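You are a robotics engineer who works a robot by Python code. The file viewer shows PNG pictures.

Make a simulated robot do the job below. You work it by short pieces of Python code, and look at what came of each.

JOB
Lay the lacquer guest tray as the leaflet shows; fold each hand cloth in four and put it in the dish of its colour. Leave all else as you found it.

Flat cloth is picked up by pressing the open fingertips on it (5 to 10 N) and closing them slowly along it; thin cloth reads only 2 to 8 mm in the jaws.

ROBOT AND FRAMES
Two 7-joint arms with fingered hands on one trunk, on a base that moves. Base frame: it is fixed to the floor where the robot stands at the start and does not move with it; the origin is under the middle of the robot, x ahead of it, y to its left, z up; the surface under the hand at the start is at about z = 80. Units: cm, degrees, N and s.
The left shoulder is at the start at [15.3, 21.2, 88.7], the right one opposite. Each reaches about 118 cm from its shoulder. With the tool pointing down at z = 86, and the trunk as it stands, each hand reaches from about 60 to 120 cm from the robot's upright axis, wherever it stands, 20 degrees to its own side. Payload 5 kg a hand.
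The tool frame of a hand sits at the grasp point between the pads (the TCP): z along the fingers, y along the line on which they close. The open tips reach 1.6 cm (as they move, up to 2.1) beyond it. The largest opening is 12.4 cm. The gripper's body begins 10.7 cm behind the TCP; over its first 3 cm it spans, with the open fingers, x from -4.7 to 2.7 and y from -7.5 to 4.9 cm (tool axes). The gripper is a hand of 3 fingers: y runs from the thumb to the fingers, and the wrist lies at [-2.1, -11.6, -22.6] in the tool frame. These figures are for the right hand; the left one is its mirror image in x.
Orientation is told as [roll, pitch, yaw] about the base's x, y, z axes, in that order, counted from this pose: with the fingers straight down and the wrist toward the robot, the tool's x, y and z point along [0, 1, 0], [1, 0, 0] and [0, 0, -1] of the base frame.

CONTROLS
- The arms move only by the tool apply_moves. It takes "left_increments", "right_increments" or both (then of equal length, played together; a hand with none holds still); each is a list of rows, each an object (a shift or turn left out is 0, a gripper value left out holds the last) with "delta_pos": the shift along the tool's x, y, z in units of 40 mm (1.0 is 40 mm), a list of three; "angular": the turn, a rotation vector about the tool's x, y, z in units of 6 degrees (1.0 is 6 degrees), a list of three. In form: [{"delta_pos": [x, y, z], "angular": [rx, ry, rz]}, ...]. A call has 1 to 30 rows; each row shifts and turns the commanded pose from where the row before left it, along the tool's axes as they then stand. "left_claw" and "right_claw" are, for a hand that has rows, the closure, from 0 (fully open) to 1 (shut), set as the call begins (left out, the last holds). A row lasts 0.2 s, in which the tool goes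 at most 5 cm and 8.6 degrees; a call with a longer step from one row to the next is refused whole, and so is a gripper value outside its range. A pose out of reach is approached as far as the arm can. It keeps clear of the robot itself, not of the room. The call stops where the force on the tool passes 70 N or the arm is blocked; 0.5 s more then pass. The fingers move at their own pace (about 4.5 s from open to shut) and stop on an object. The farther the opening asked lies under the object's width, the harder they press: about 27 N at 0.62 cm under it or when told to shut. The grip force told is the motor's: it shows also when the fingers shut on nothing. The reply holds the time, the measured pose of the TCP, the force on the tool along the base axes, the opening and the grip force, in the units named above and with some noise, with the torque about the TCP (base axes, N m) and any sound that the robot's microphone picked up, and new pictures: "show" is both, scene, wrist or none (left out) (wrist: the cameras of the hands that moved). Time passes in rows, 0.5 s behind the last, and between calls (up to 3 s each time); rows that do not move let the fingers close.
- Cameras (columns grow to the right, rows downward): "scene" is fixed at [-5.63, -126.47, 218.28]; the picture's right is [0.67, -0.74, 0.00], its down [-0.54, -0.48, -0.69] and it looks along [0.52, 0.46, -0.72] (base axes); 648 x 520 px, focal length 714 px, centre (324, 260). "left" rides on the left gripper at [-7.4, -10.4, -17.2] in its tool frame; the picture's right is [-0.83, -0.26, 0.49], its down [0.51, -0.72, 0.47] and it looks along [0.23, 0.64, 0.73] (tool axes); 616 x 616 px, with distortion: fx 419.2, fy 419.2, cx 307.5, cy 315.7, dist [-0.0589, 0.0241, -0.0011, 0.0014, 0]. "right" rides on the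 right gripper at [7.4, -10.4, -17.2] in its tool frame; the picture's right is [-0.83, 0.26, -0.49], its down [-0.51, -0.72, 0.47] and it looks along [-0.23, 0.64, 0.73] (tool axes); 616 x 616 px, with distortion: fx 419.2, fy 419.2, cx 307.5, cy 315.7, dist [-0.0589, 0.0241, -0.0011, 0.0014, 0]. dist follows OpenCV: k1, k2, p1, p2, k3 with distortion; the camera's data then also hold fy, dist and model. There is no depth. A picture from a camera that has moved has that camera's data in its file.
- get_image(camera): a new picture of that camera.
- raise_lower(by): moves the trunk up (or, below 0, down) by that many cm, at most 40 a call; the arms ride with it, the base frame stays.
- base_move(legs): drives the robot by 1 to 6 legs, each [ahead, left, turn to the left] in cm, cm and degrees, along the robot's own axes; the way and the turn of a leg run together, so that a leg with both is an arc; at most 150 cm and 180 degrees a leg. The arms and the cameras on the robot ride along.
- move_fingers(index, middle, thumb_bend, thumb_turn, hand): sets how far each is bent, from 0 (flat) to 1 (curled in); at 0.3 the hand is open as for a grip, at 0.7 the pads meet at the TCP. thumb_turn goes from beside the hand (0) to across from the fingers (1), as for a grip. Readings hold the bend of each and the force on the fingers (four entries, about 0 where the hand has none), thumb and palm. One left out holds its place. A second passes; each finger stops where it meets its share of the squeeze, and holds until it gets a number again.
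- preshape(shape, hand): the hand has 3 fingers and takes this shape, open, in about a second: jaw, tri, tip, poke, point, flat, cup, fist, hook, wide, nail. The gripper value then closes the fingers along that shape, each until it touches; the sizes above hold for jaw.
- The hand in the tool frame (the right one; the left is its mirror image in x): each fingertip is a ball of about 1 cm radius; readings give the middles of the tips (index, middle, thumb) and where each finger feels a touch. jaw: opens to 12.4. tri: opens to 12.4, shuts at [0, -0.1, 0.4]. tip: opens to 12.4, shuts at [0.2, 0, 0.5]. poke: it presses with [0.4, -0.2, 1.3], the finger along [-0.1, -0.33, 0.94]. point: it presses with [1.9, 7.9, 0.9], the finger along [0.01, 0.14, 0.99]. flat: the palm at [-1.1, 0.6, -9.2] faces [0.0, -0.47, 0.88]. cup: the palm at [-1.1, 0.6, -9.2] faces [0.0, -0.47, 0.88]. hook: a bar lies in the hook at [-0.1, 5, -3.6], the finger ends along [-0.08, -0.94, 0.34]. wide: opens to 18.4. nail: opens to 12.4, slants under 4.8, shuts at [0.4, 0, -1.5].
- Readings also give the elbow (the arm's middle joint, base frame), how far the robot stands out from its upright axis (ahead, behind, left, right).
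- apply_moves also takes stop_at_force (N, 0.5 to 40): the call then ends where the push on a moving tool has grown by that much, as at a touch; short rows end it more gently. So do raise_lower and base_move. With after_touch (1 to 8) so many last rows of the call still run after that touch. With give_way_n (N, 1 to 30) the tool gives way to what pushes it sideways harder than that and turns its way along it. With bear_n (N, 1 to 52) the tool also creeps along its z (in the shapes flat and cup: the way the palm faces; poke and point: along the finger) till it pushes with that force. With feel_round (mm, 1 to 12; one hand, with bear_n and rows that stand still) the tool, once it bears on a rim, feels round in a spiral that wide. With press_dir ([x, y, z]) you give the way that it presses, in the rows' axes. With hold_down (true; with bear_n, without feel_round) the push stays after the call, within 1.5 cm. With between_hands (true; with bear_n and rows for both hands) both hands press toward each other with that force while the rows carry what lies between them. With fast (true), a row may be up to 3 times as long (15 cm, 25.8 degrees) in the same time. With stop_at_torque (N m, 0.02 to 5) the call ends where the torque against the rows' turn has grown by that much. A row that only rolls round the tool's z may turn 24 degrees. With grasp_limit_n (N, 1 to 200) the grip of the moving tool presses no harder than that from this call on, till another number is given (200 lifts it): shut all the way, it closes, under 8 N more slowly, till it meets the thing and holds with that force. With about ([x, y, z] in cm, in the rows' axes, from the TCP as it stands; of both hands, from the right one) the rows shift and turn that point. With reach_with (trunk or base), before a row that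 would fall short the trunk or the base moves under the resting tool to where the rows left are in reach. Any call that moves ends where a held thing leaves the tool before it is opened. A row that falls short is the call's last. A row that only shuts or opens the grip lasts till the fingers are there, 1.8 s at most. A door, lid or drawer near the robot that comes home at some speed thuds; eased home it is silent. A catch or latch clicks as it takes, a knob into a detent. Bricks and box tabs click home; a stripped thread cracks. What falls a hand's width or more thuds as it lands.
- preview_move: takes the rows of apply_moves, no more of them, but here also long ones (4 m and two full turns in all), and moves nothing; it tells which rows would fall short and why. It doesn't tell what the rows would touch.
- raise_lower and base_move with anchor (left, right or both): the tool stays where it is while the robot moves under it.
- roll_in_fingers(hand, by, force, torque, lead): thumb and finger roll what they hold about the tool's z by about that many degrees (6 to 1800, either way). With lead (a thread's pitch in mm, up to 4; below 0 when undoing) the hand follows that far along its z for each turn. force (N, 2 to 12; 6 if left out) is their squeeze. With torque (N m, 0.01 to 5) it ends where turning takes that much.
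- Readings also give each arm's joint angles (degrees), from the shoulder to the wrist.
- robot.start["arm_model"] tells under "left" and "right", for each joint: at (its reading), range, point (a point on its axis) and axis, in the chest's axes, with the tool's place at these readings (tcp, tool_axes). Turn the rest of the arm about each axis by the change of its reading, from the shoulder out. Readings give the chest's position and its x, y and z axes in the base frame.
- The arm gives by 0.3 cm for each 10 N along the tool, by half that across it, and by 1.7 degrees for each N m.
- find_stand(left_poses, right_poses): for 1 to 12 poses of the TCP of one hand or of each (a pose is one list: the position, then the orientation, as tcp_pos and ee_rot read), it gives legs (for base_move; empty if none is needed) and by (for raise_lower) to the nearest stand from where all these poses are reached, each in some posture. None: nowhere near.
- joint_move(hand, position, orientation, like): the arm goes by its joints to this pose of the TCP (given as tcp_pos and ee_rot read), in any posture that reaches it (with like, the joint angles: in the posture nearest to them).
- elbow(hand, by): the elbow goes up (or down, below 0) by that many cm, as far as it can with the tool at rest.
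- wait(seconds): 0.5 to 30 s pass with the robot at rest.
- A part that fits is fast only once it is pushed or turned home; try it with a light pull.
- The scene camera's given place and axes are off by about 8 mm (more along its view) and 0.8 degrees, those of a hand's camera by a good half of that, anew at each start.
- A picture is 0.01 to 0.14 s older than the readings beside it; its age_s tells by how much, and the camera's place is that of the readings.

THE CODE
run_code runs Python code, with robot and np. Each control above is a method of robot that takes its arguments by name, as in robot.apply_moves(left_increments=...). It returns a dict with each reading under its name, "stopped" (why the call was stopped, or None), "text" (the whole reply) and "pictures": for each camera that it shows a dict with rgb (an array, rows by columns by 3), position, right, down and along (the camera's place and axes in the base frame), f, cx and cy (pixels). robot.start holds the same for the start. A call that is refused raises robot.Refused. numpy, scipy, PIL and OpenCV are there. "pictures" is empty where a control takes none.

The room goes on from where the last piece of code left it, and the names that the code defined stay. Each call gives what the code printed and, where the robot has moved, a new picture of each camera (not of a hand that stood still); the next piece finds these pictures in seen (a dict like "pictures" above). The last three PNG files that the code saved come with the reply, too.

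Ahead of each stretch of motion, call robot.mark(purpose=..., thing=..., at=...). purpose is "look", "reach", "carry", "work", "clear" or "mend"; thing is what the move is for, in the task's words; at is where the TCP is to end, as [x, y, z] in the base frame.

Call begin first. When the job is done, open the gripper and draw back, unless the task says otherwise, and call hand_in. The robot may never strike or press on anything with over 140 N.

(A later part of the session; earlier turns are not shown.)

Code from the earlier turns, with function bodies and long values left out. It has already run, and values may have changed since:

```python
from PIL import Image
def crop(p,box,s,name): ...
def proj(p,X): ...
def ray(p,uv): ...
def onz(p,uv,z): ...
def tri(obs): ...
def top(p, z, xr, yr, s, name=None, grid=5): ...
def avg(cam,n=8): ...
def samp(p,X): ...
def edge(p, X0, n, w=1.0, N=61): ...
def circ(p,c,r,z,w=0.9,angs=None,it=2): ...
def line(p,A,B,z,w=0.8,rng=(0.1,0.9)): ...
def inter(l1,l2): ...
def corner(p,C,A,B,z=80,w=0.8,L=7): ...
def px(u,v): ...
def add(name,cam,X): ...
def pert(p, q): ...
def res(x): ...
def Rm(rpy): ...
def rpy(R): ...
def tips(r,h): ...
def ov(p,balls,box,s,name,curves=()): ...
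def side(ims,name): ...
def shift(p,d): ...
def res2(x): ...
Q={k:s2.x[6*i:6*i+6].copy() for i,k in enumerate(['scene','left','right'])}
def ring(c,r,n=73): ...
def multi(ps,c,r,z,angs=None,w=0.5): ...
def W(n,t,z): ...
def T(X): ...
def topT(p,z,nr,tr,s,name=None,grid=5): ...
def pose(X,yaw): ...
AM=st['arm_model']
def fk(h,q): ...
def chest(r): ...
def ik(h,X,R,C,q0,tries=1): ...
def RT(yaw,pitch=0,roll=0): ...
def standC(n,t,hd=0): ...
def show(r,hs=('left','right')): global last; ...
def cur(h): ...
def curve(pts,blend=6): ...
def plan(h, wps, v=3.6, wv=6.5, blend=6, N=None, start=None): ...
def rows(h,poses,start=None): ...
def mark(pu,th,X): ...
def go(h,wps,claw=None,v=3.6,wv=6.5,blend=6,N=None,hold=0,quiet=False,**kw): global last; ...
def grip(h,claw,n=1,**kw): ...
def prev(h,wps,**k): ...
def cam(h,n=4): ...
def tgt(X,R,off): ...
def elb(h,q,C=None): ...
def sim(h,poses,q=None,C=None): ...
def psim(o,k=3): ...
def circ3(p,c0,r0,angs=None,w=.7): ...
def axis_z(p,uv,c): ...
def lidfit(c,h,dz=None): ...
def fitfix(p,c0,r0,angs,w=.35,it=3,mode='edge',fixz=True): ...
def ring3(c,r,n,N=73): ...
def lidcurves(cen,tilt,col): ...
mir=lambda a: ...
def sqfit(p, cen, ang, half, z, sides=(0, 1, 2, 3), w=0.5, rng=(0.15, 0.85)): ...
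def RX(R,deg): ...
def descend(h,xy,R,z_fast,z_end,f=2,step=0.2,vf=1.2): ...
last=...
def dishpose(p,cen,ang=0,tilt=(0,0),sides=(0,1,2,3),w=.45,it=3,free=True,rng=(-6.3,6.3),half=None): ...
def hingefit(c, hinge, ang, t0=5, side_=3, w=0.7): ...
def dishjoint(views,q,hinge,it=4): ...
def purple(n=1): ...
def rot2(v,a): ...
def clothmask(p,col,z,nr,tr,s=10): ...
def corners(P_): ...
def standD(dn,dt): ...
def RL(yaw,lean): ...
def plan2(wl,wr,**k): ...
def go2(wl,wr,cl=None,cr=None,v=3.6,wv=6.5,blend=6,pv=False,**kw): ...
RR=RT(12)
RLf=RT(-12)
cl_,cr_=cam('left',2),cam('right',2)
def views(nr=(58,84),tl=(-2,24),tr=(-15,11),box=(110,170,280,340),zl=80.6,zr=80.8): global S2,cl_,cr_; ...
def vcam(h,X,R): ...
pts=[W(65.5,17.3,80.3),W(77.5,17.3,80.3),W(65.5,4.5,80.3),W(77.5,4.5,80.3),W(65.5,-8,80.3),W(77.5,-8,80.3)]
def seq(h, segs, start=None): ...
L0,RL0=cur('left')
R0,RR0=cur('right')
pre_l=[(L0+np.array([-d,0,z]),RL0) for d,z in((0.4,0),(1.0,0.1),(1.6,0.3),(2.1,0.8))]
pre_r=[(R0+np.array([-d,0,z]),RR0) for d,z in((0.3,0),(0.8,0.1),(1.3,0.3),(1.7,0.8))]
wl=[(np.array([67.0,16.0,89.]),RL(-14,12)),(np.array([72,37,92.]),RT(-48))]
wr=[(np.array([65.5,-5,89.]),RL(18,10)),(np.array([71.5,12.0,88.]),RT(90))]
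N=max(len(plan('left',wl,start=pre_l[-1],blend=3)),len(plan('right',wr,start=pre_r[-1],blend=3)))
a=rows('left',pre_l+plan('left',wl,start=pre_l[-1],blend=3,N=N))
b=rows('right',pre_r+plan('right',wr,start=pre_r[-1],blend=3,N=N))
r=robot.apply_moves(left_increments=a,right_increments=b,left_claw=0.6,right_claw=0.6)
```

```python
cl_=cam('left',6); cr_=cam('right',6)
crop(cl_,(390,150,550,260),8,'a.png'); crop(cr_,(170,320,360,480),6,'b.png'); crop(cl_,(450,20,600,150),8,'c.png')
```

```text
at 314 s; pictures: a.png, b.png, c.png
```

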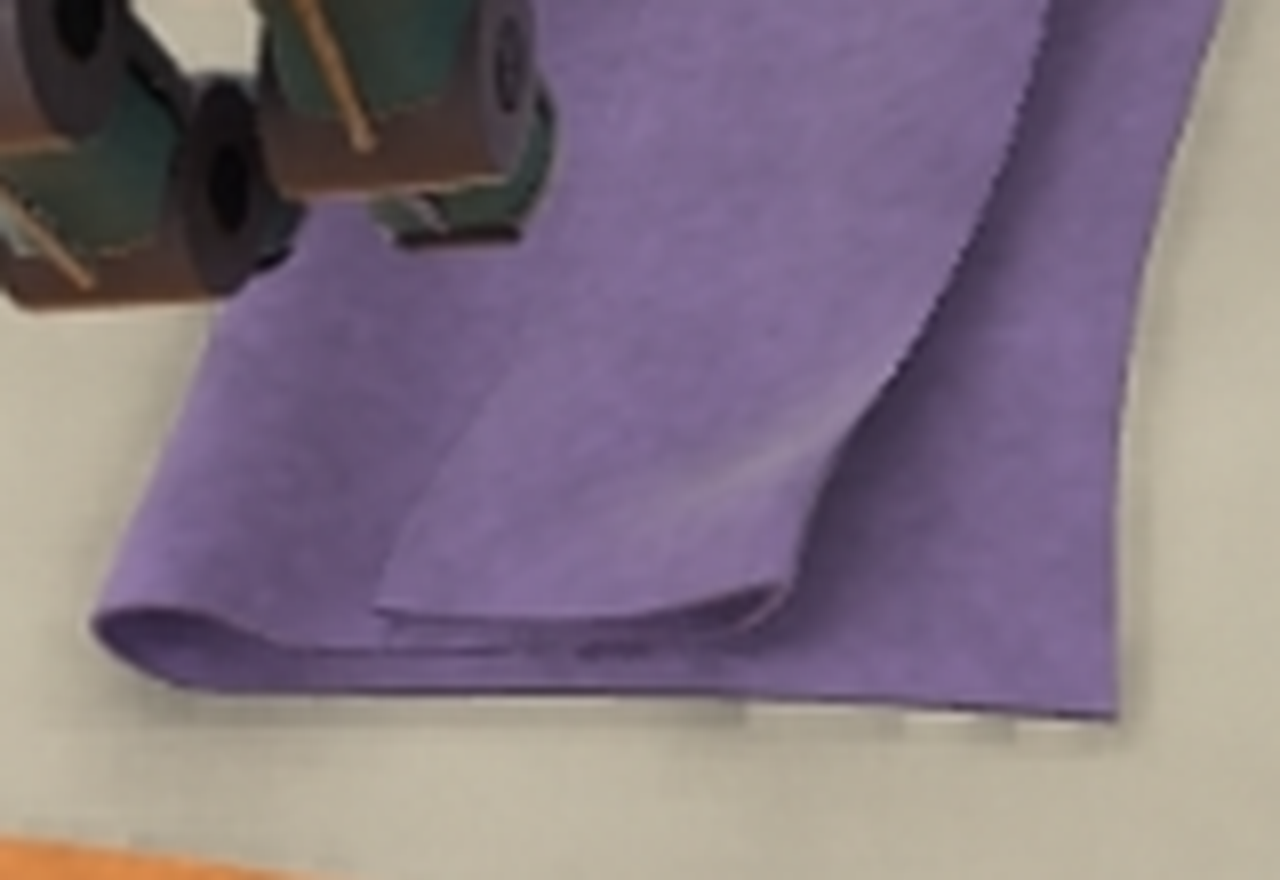

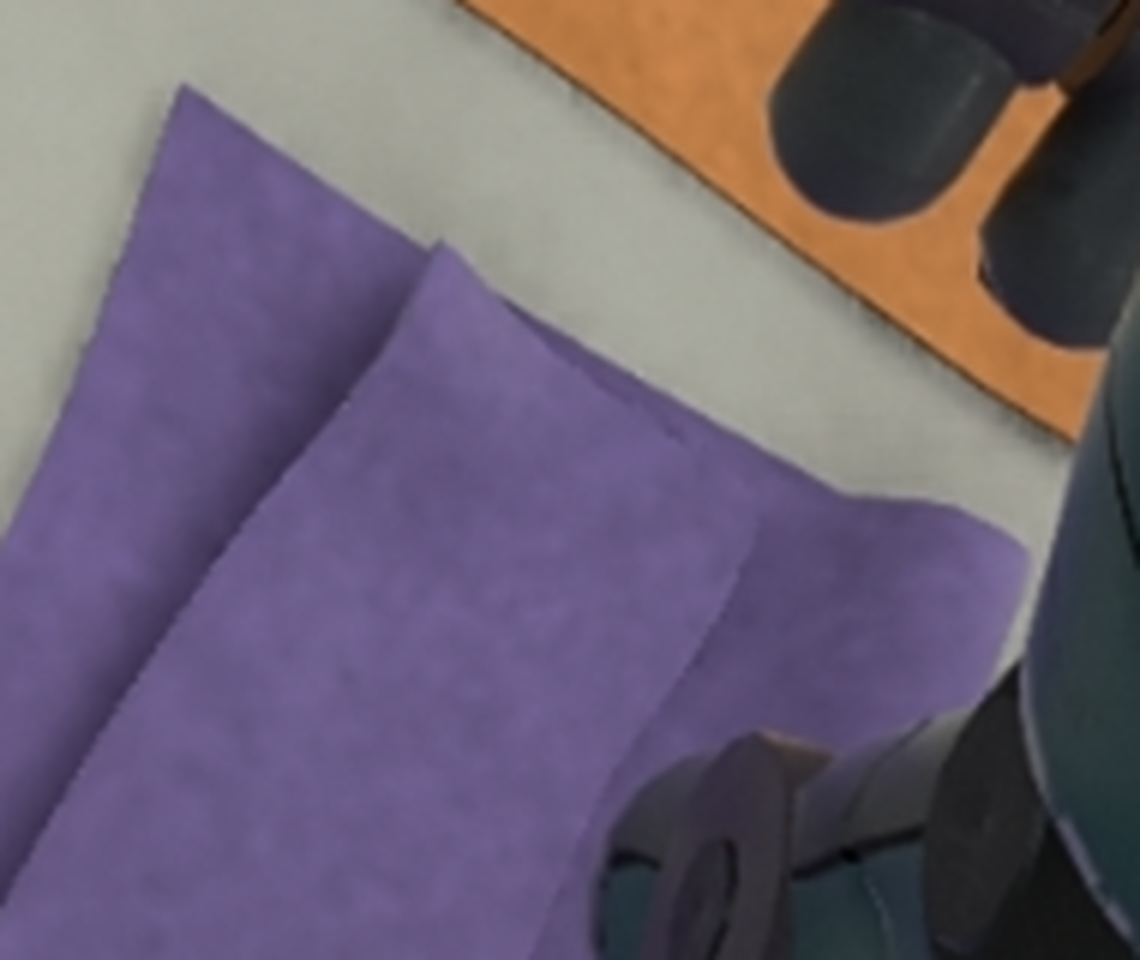

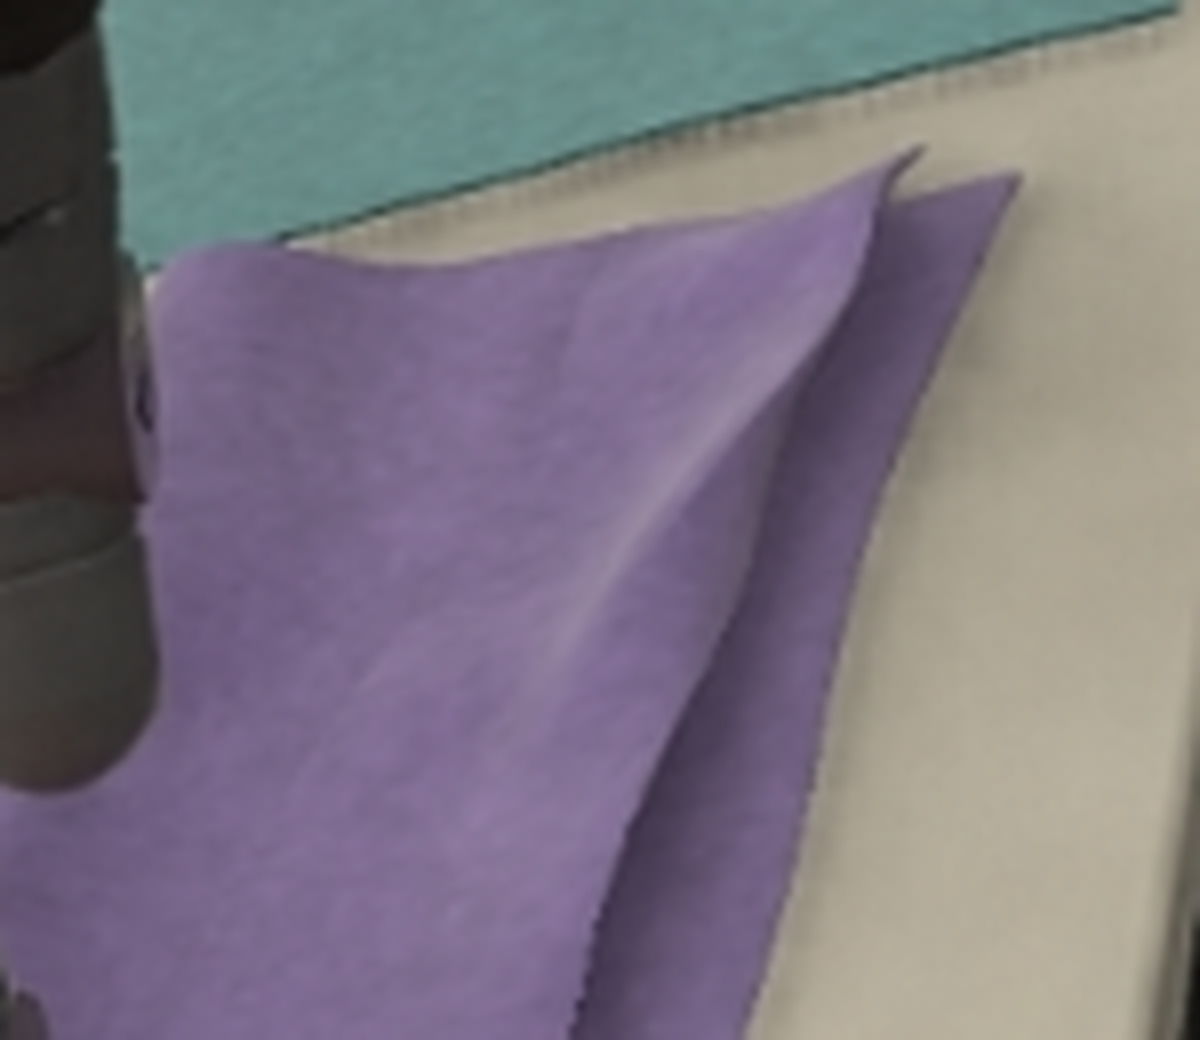

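```python
P={'lowcorner':((529.8,240),(200.5,334)),'pleat':((488.8,222.5),(243.5,360)),'hem':((436.9,225.4),(296.7,405.3)),'loop':((401.5,227.8),(341.7,412.5)),'looptop':((410,225.6),(328,404))}
for k,(u,v) in P.items():
    try:
        x=tri([(cl_,np.array(u)-.5),(cr_,np.array(v)-.5)]); print(k,T(x[0]) if isinstance(x,tuple) else T(x), x[1:] if isinstance(x,tuple) else '')
    except Exception as e: print(k,e)
topT(cl_,81.0,(60,82),(-12,22),30,'a.png',grid=2); topT(cr_,81.0,(60,82),(0,22),30,'b.png',grid=2)
```

```text
lowcorner [65.62 17.36 79.44] ([np.float64(0.10933984520283024), np.float64(0.10933984520283163)],)
pleat [68.79 16.49 80.68] ([np.float64(0.07415212946109773), np.float64(0.07415212946111766)],)
hem [73.64 15.95 79.82] ([np.float64(0.06505603233538201), np.float64(0.06505603233536336)],)
loop [76.69 16.73 80.58] ([np.float64(0.02010905802505139), np.float64(0.02010905802502476)],)
looptop [75.59 16.72 80.79] ([np.float64(0.1924498632392634), np.float64(0.1924498632392404)],)
at 314 s; pictures: a.png, b.png
```

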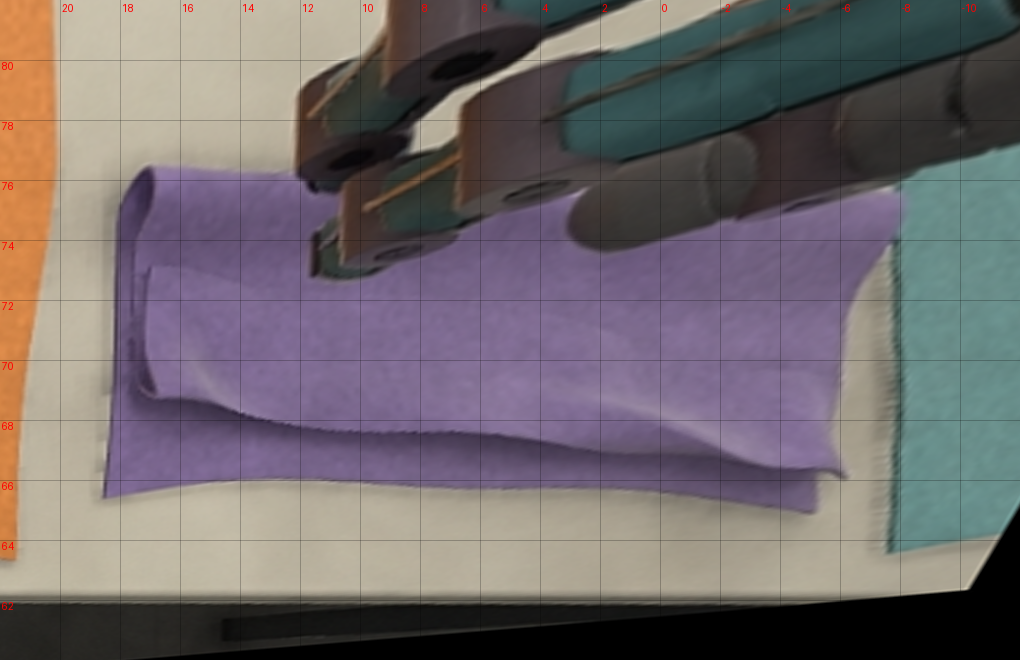

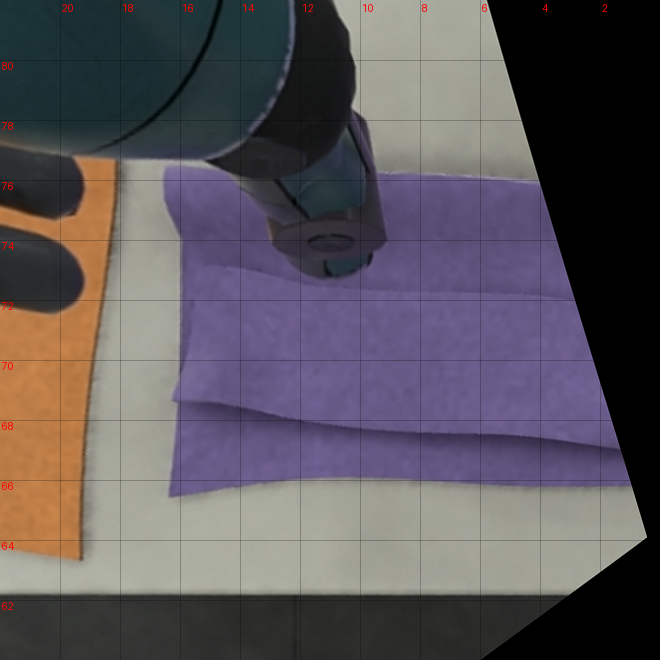

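```python
wl=[(np.array([75.5,19.0,88.5]),RT(-16)),(np.array([76.1,15.0,84.5]),RLf)]
wr=[(np.array([74.6,-4.0,87.5]),RT(18)),(np.array([75.3,-6.0,84.7]),RR)]
a,b=plan2(wl,wr,blend=4)
pl=plan('left',wl,N=len(a),blend=4); pr=plan('right',wr,N=len(a),blend=4)
print([round(x[0][1]-y[0][1],1) for x,y in zip(pl,pr)])
mark('mend','purple hand cloth (pleat in the first fold)',(76,15,82))
r=go2(wl,wr,cl=0.72,cr=0.72,blend=4,pv=True)
for h in('left','right'): print(h,[np.round(T(x),1) for x in tips(last,h)])
views(nr=(60,84),tl=(-2,24),tr=(-15,11),zl=81,zr=81.2)
```

```text
[np.float64(24.9), np.float64(24.5), np.float64(24.0), np.float64(23.5), np.float64(23.0), np.float64(22.5), np.float64(22.0), np.float64(21.5), np.float64(21.0), np.float64(20.6), np.float64(20.2), np.float64(20.0), np.float64(20.1), np.float64(20.9), np.float64(21.0)]
every row is in reach
t 317.3 stopped None
  left T [76.13 15.   84.32] rot [  0.1   0.3 -11.9] F [-0.1, 0.1, 0.1] tq [-0.01, -0.01, -0.01] w 3.33 g 0.1 ff [0.0, 0.0, 0.0, 0.1, 0.0, 0.1] 
     q [128.1, 45.4, -82.6, 111.0, 61.5, -75.0, 56.1] elb [ 44.03  57.88 101.89]
  right T [75.27 -6.04 84.72] rot [-0.1 -0.3 12. ] F [0.1, 0.1, 0.0] tq [-0.02, 0.02, 0.0] w 3.46 g 0.0 ff [0.0, 0.1, 0.0, 0.0, 0.1, 0.0] 
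     q [120.9, 46.4, -73.2, 112.9, 59.0, -79.2, 53.0] elb [ 42.97 -48.31  98.01]
  > left joints allow a turn about the tool's z of: [210.0, -130.0]
  > right joints allow a turn about the tool's z of: [130.0, -210.0]
left [array([78.6, 13.7, 83.9]), array([79.1, 16. , 83.8]), array([73.4, 15.6, 83.8])]
right [array([77.7, -4.6, 84.2]), array([78.3, -6.9, 84.2]), array([72.5, -6.7, 84.2])]
at 317 s; pictures: scene, right, left, b.png, a.png
```

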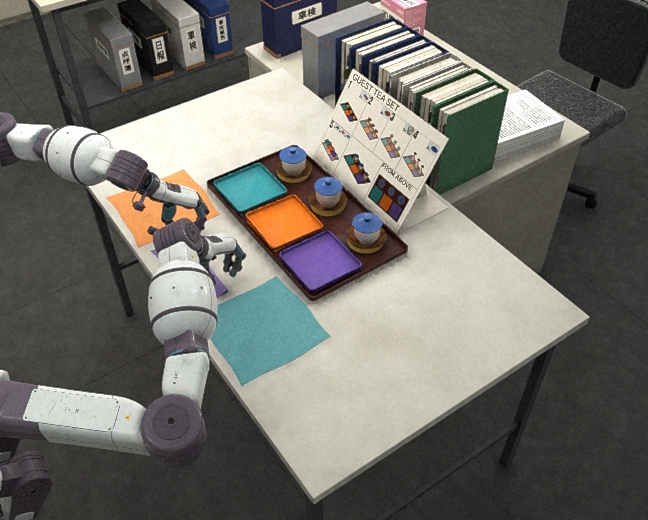

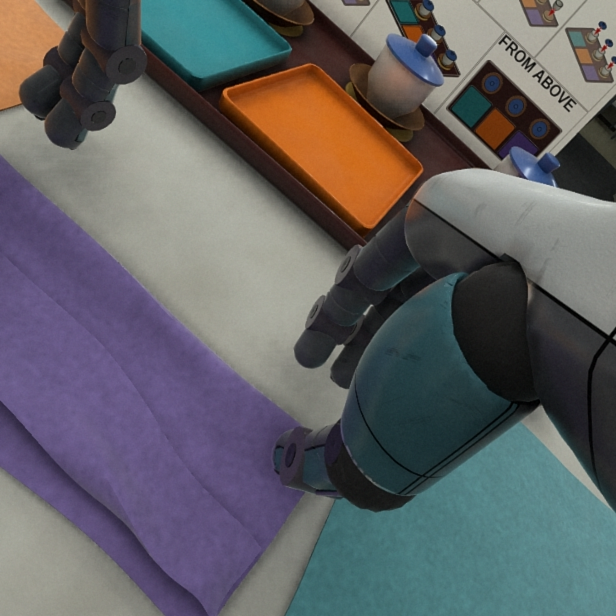

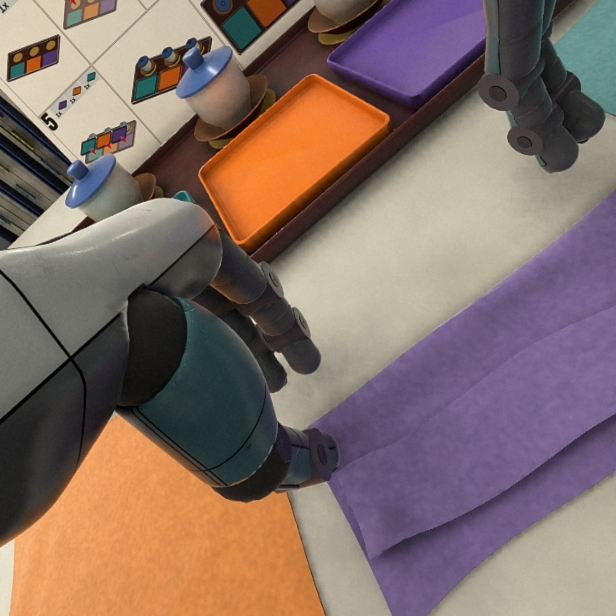

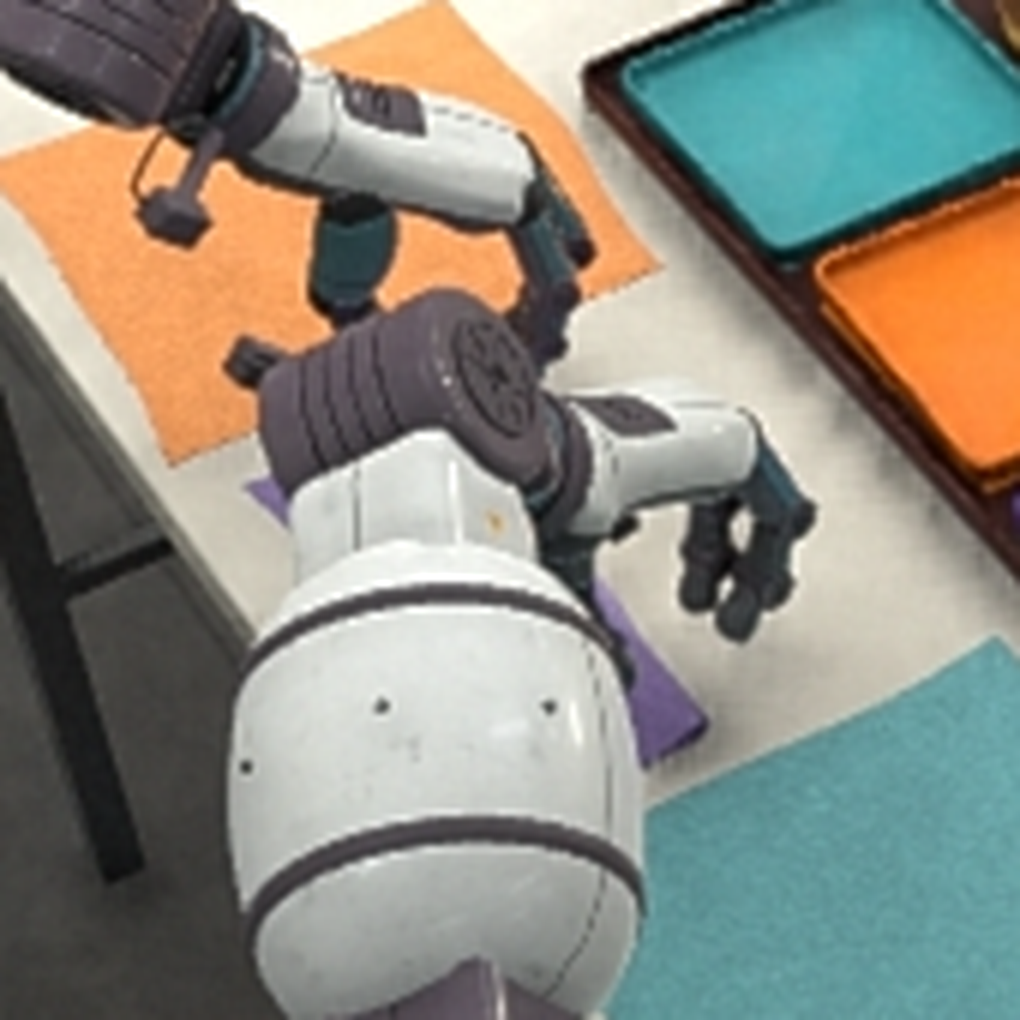

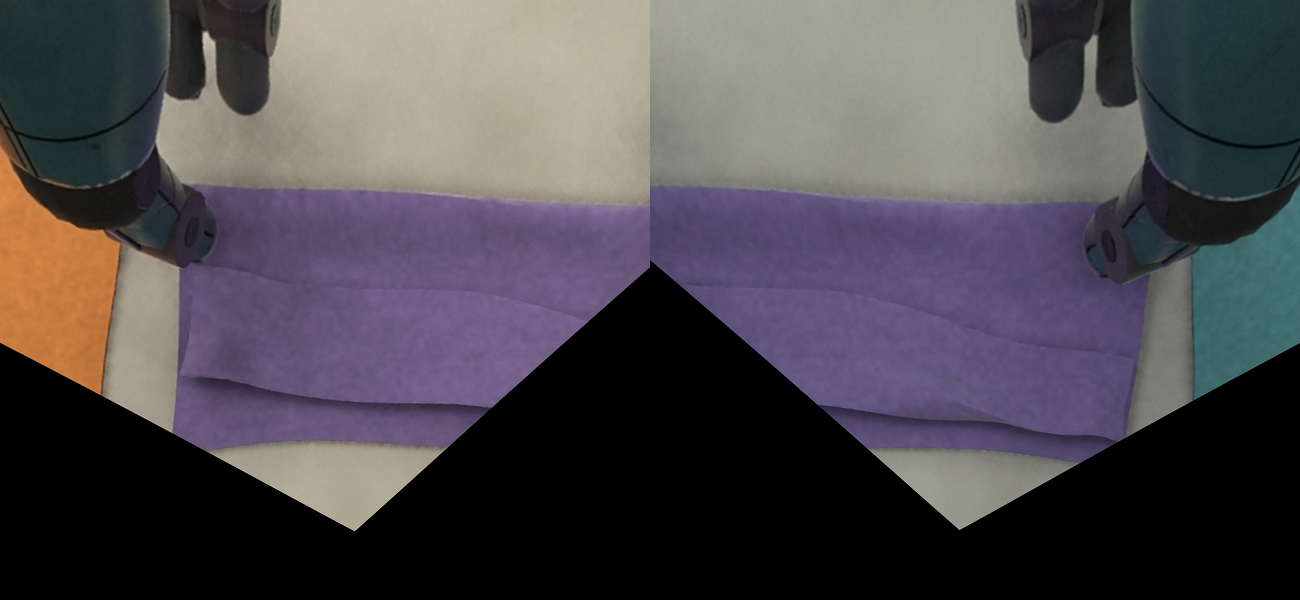

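```python
def pinch2(pl,pr,Rl,Rr,f=6,nclose=9,v=1.0):
    global last
    go2([(np.array(pl),Rl)],[(np.array(pr),Rr)],v=v)
    r=robot.apply_moves(left_increments=[{}]*5,right_increments=[{}]*5,bear_n=f); show(r)
    r=robot.apply_moves(left_increments=[{}]*nclose,right_increments=[{}]*nclose,left_claw=1.0,right_claw=1.0,bear_n=f); show(r); return r
r=pinch2((76.45,14.7,82.3),(75.4,-6.3,82.5),RLf,RR)
cl_,cr_=cam('left',2),cam('right',2)
crop(cl_,(200,250,520,570),3,'a.png'); crop(cr_,(96,250,416,570),3,'b.png')
```

```text
t 318.8 stopped None
  left T [76.5  14.67 82.32] rot [  0.   -0.1 -11.9] F [0.1, 0.1, 0.1] tq [0.0, 0.0, -0.01] w 3.33 g 0.0 ff [0.0, 0.0, 0.1, 0.1, 0.0, 0.0] 
     q [126.3, 45.2, -82.9, 110.8, 59.3, -73.6, 56.7] elb [ 44.2   57.71 100.7 ]
  right T [75.37 -6.32 82.51] rot [ 0.2  0.  12. ] F [0.3, -0.1, 0.2] tq [0.01, 0.06, 0.01] w 3.46 g 0.1 ff [0.0, 0.1, 0.1, 0.0, 0.0, 0.0] 
     q [119.0, 46.8, -73.5, 112.8, 57.7, -77.8, 52.9] elb [ 42.64 -48.62  96.91]
  > left joints allow a turn about the tool's z of: [210.0, -130.0]
  > right joints allow a turn about the tool's z of: [140.0, -210.0]
t 320.4 stopped None
  left T [76.46 14.69 82.  ] rot [ -0.1   0.  -11.9] F [0.2, -0.2, 5.4] tq [0.11, 0.13, 0.01] w 3.44 g 0.1 ff [0.0, 0.1, 0.0, 0.0, 0.0, 0.1] 
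     q [126.0, 45.1, -82.9, 110.8, 59.1, -73.5, 56.7] elb [ 44.19  57.72 100.5 ]
  right T [75.39 -6.25 81.95] rot [ 0.2  0.2 12.1] F [0.1, -0.3, 5.3] tq [0.01, 0.2, 0.02] w 3.59 g 0.1 ff [0.1, 0.0, 0.1, 0.0, 0.0, 0.0] 
     q [118.5, 46.7, -73.6, 112.6, 57.4, -77.7, 52.9] elb [ 42.73 -48.49  96.58]
  > left joints allow a turn about the tool's z of: [210.0, -140.0]
  > right joints allow a turn about the tool's z of: [140.0, -210.0]
t 324.3 stopped None
  left T [76.41 14.66 81.92] rot [  0.   -0.1 -11.9] F [-1.4, 1.1, 7.6] tq [0.06, 0.07, -0.02] w 0.0 g 27.2 ff [0.1, 0.0, 0.0, 0.0, 0.0, 0.0] 
     q [125.9, 45.1, -82.9, 110.8, 58.9, -73.5, 56.8] elb [ 44.19  57.72 100.5 ]
  right T [75.38 -6.21 81.92] rot [ 0.2 -0.2 12.1] F [0.8, 0.9, 6.2] tq [0.02, 0.09, 0.02] w 0.0 g 26.9 ff [0.1, 0.0, 0.0, 0.0, 0.1, 0.0] 
     q [118.3, 46.8, -73.5, 112.8, 57.0, -77.4, 53.0] elb [ 42.61 -48.51  96.51]
  > left joints allow a turn about the tool's z of: [210.0, -140.0]
  > right joints allow a turn about the tool's z of: [140.0, -210.0]
at 324 s; pictures: scene, right, left, a.png, b.png
```

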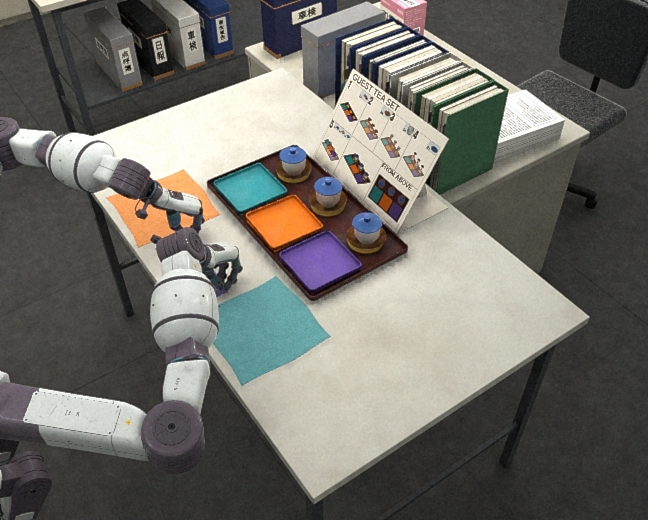

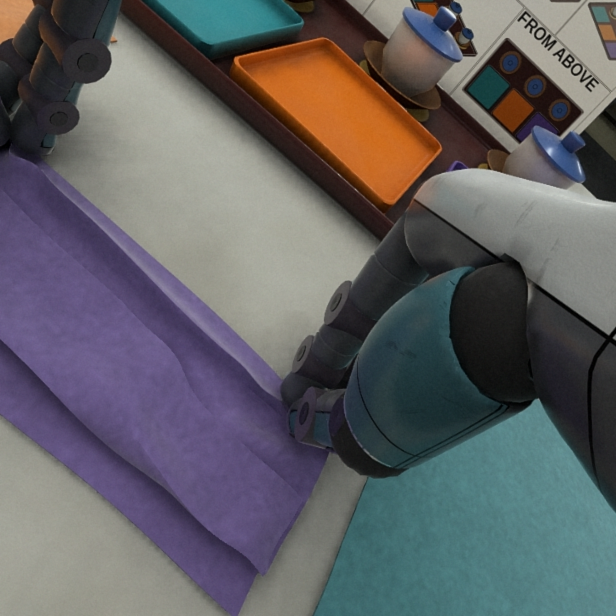

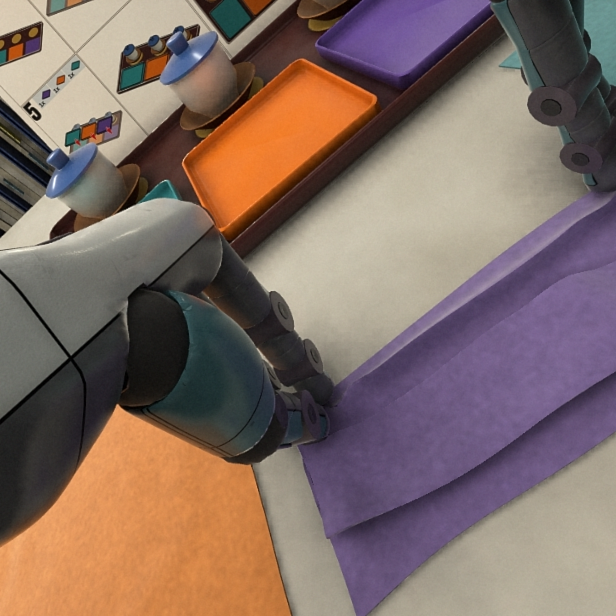

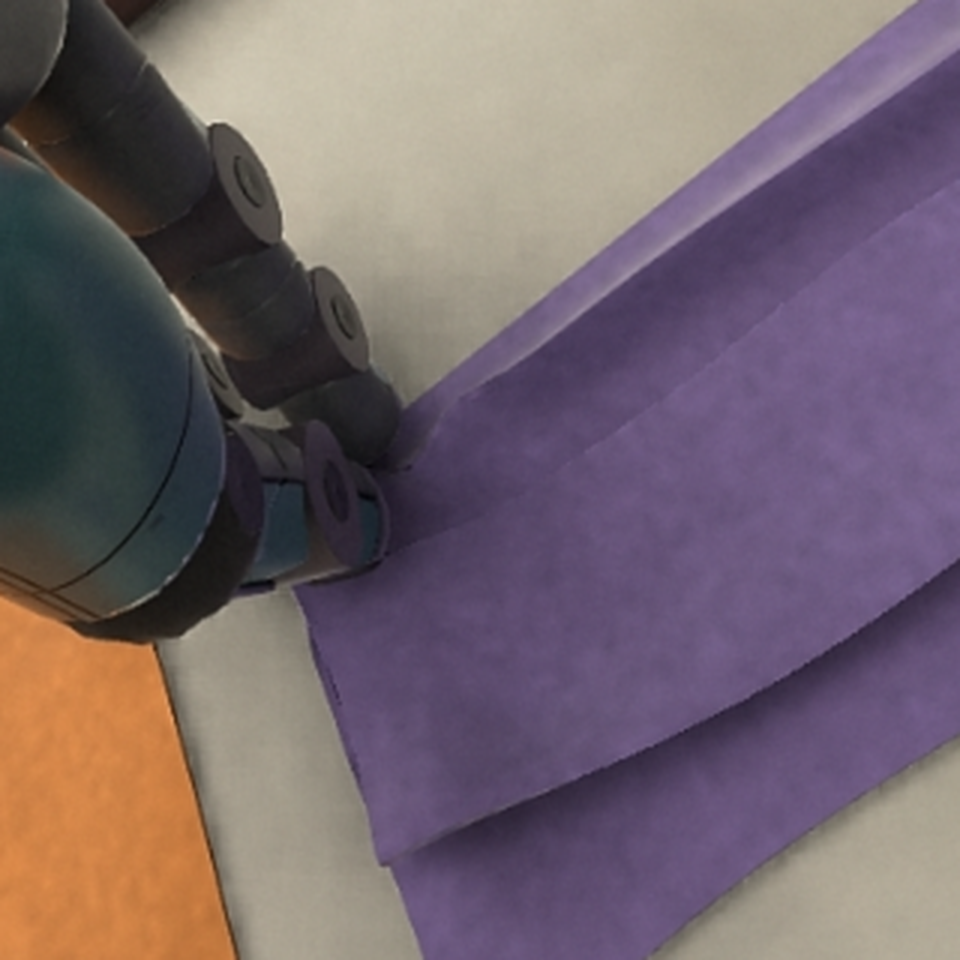

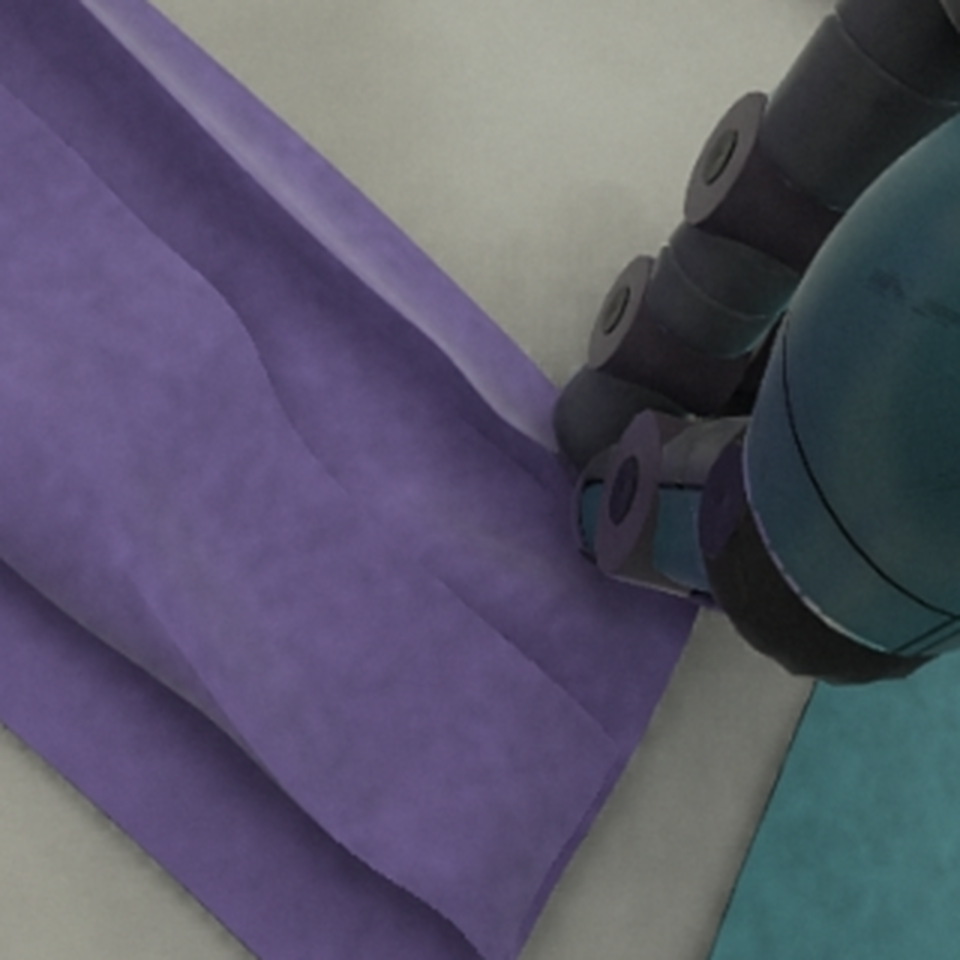

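```python
views(nr=(60,84),tl=(-2,24),tr=(-15,11),zl=80.4,zr=80.6); Image.open('a.png').save('c.png')
r=go2([(np.array([76.8,14.8,86.5]),RLf)],[(np.array([76.2,-6.3,86.5]),RR)],v=1.2)
cl_,cr_=cam('left',2),cam('right',2)
side([Image.fromarray(cl_['rgb']),Image.fromarray(cr_['rgb'])],'a.png')
```

```text
t 325.9 stopped None
  left T [76.95 14.76 86.13] rot [ -0.1  -0.1 -11.9] F [-0.5, -0.8, 0.0] tq [-0.01, -0.03, 0.01] w 0.0 g 26.8 ff [0.0, 0.1, 0.0, 0.0, 0.1, 0.1] 
     q [128.7, 44.7, -81.3, 109.7, 62.5, -75.6, 55.0] elb [ 44.36  57.43 102.49]
  right T [76.28 -6.31 86.12] rot [-0.   0.4 12.1] F [0.4, 0.6, 0.1] tq [0.04, 0.02, 0.0] w 0.0 g 26.6 ff [0.0, 0.1, 0.0, 0.1, 0.1, 0.1] 
     q [121.1, 45.5, -71.4, 110.7, 60.5, -80.5, 50.9] elb [ 43.57 -47.78  98.3 ]
  > left joints allow a turn about the tool's z of: [210.0, -130.0]
  > right joints allow a turn about the tool's z of: [130.0, -210.0]
at 326 s; pictures: scene, right, left, b.png, c.png, a.png
```

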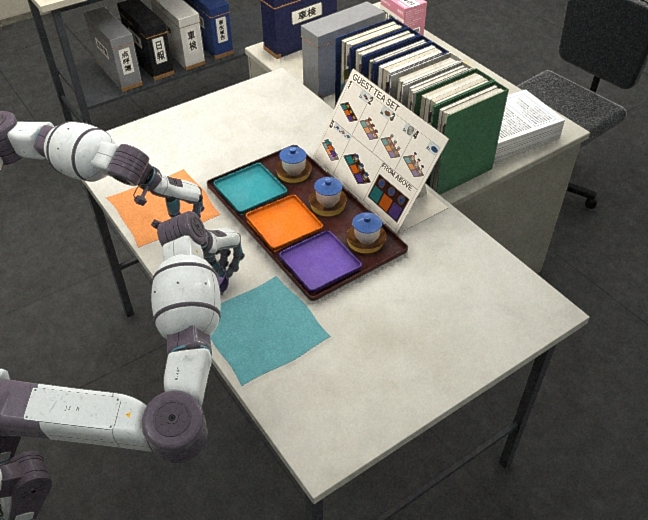

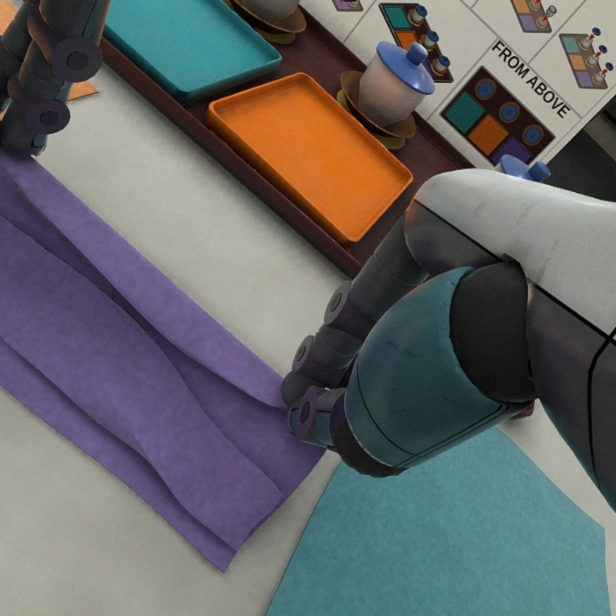

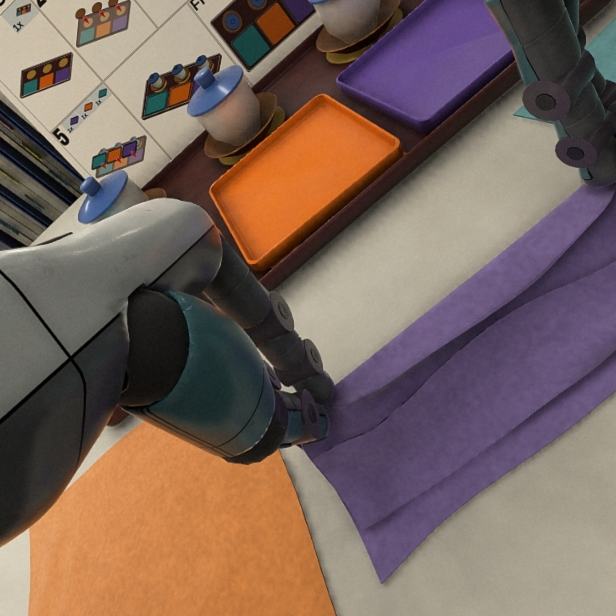

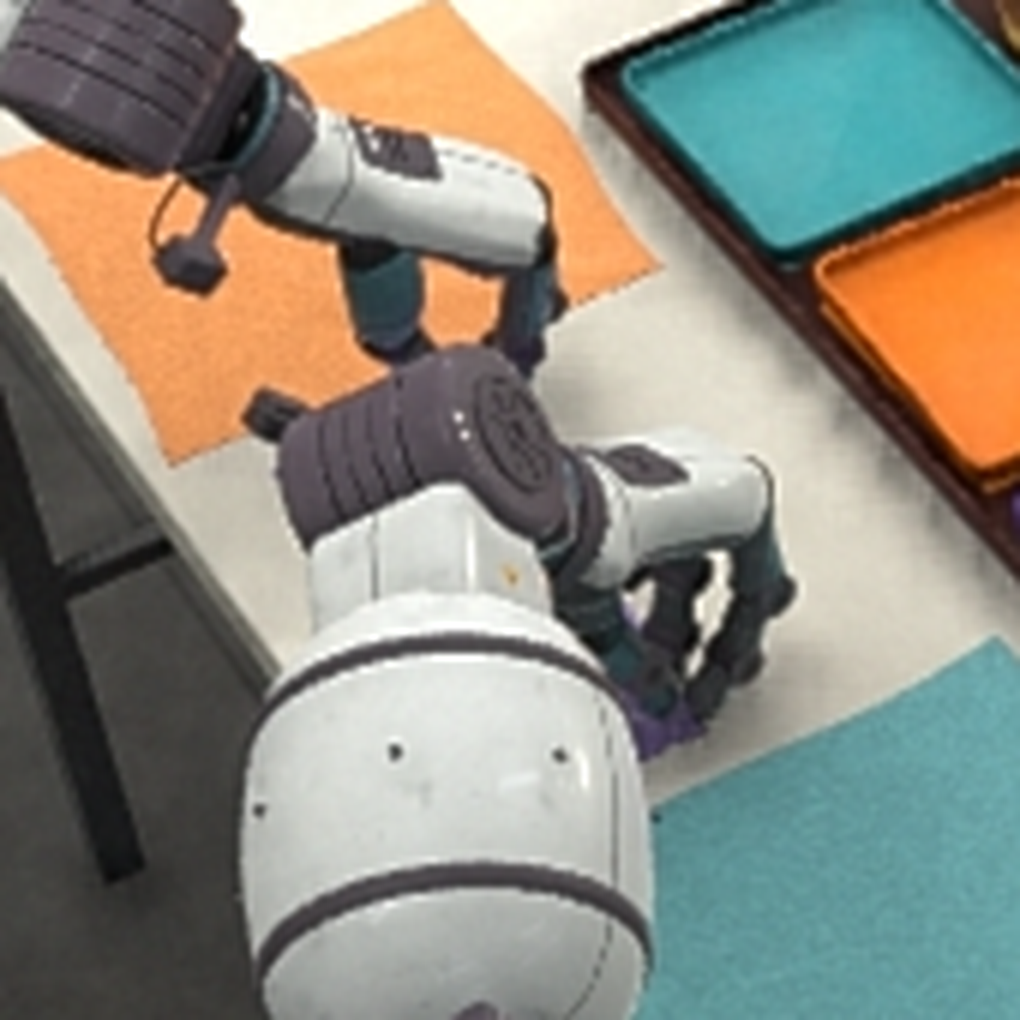

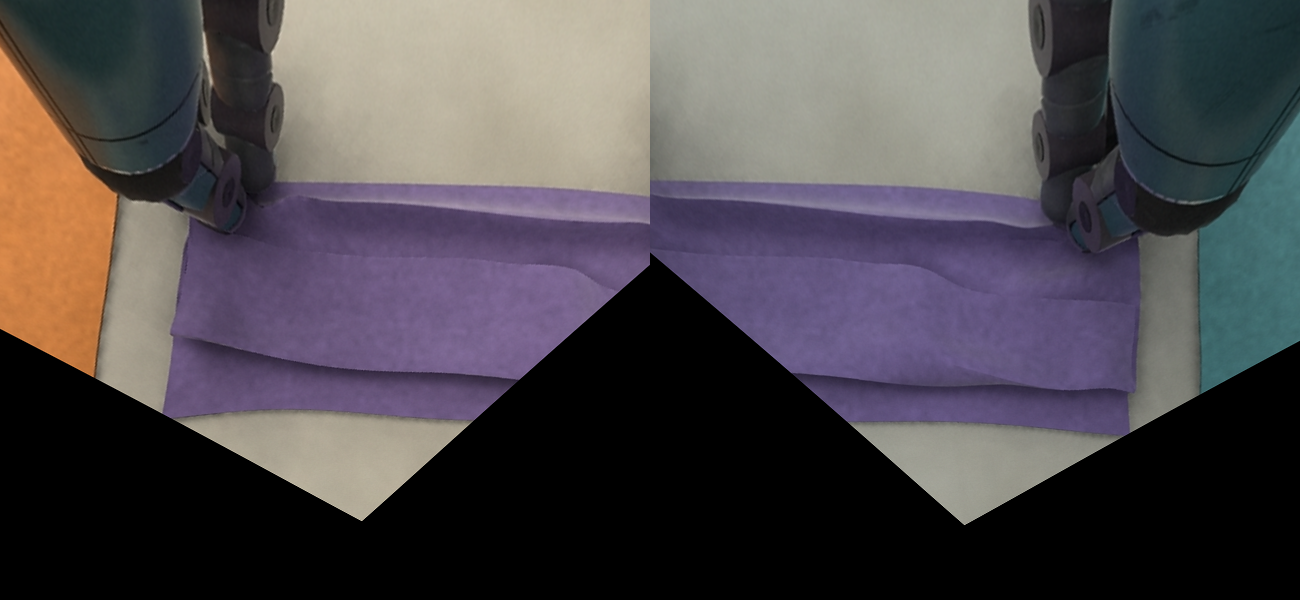

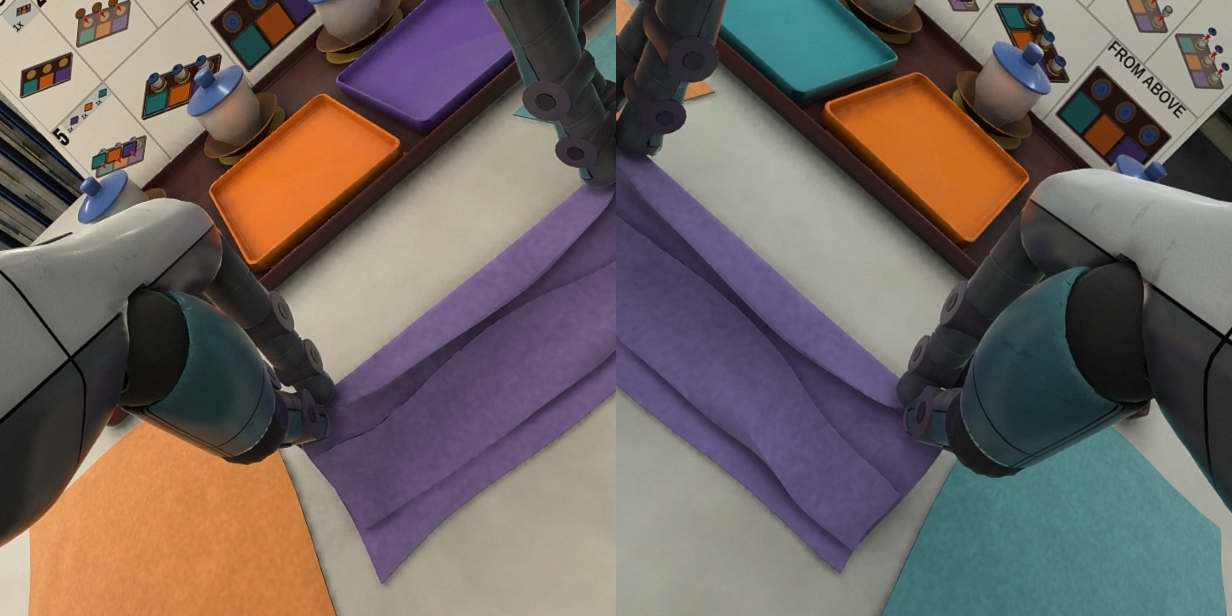

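```python
r=go2([(np.array([82.0,14.9,95.0]),RL(-12,0))],[(np.array([81.6,-6.4,95.0]),RL(12,0))],v=2.0,pv=True)
cl_,cr_=cam('left',2),cam('right',2); S2=pert(avg('scene',4),Q['scene']); crop(S2,(110,150,280,320),6,'b.png')
side([Image.fromarray(cl_['rgb']),Image.fromarray(cr_['rgb'])],'a.png')
```

```text
every row is in reach
t 328.0 stopped None
  left T [81.96 14.85 94.98] rot [  0.1  -0.1 -12. ] F [-0.1, -1.1, -0.2] tq [-0.04, 0.02, -0.02] w 0.0 g 27.6 ff [0.0, 0.1, 0.1, 0.1, 0.1, 0.0] 
     q [134.0, 40.2, -78.3, 98.8, 68.8, -78.6, 47.2] elb [ 46.45  54.48 106.5 ]
  right T [81.6  -6.4  95.03] rot [ 0.1 -0.1 11.7] F [0.5, 0.9, 0.0] tq [0.07, 0.02, 0.02] w 0.0 g 26.6 ff [0.1, 0.0, 0.0, 0.0, 0.0, 0.0] 
     q [127.6, 40.7, -69.3, 99.8, 65.6, -83.1, 44.4] elb [ 46.17 -44.7  102.69]
  > left joints allow a turn about the tool's z of: [170.0, -150.0]
  > right joints allow a turn about the tool's z of: [150.0, -180.0]
at 329 s; pictures: scene, right, left, b.png, a.png
```

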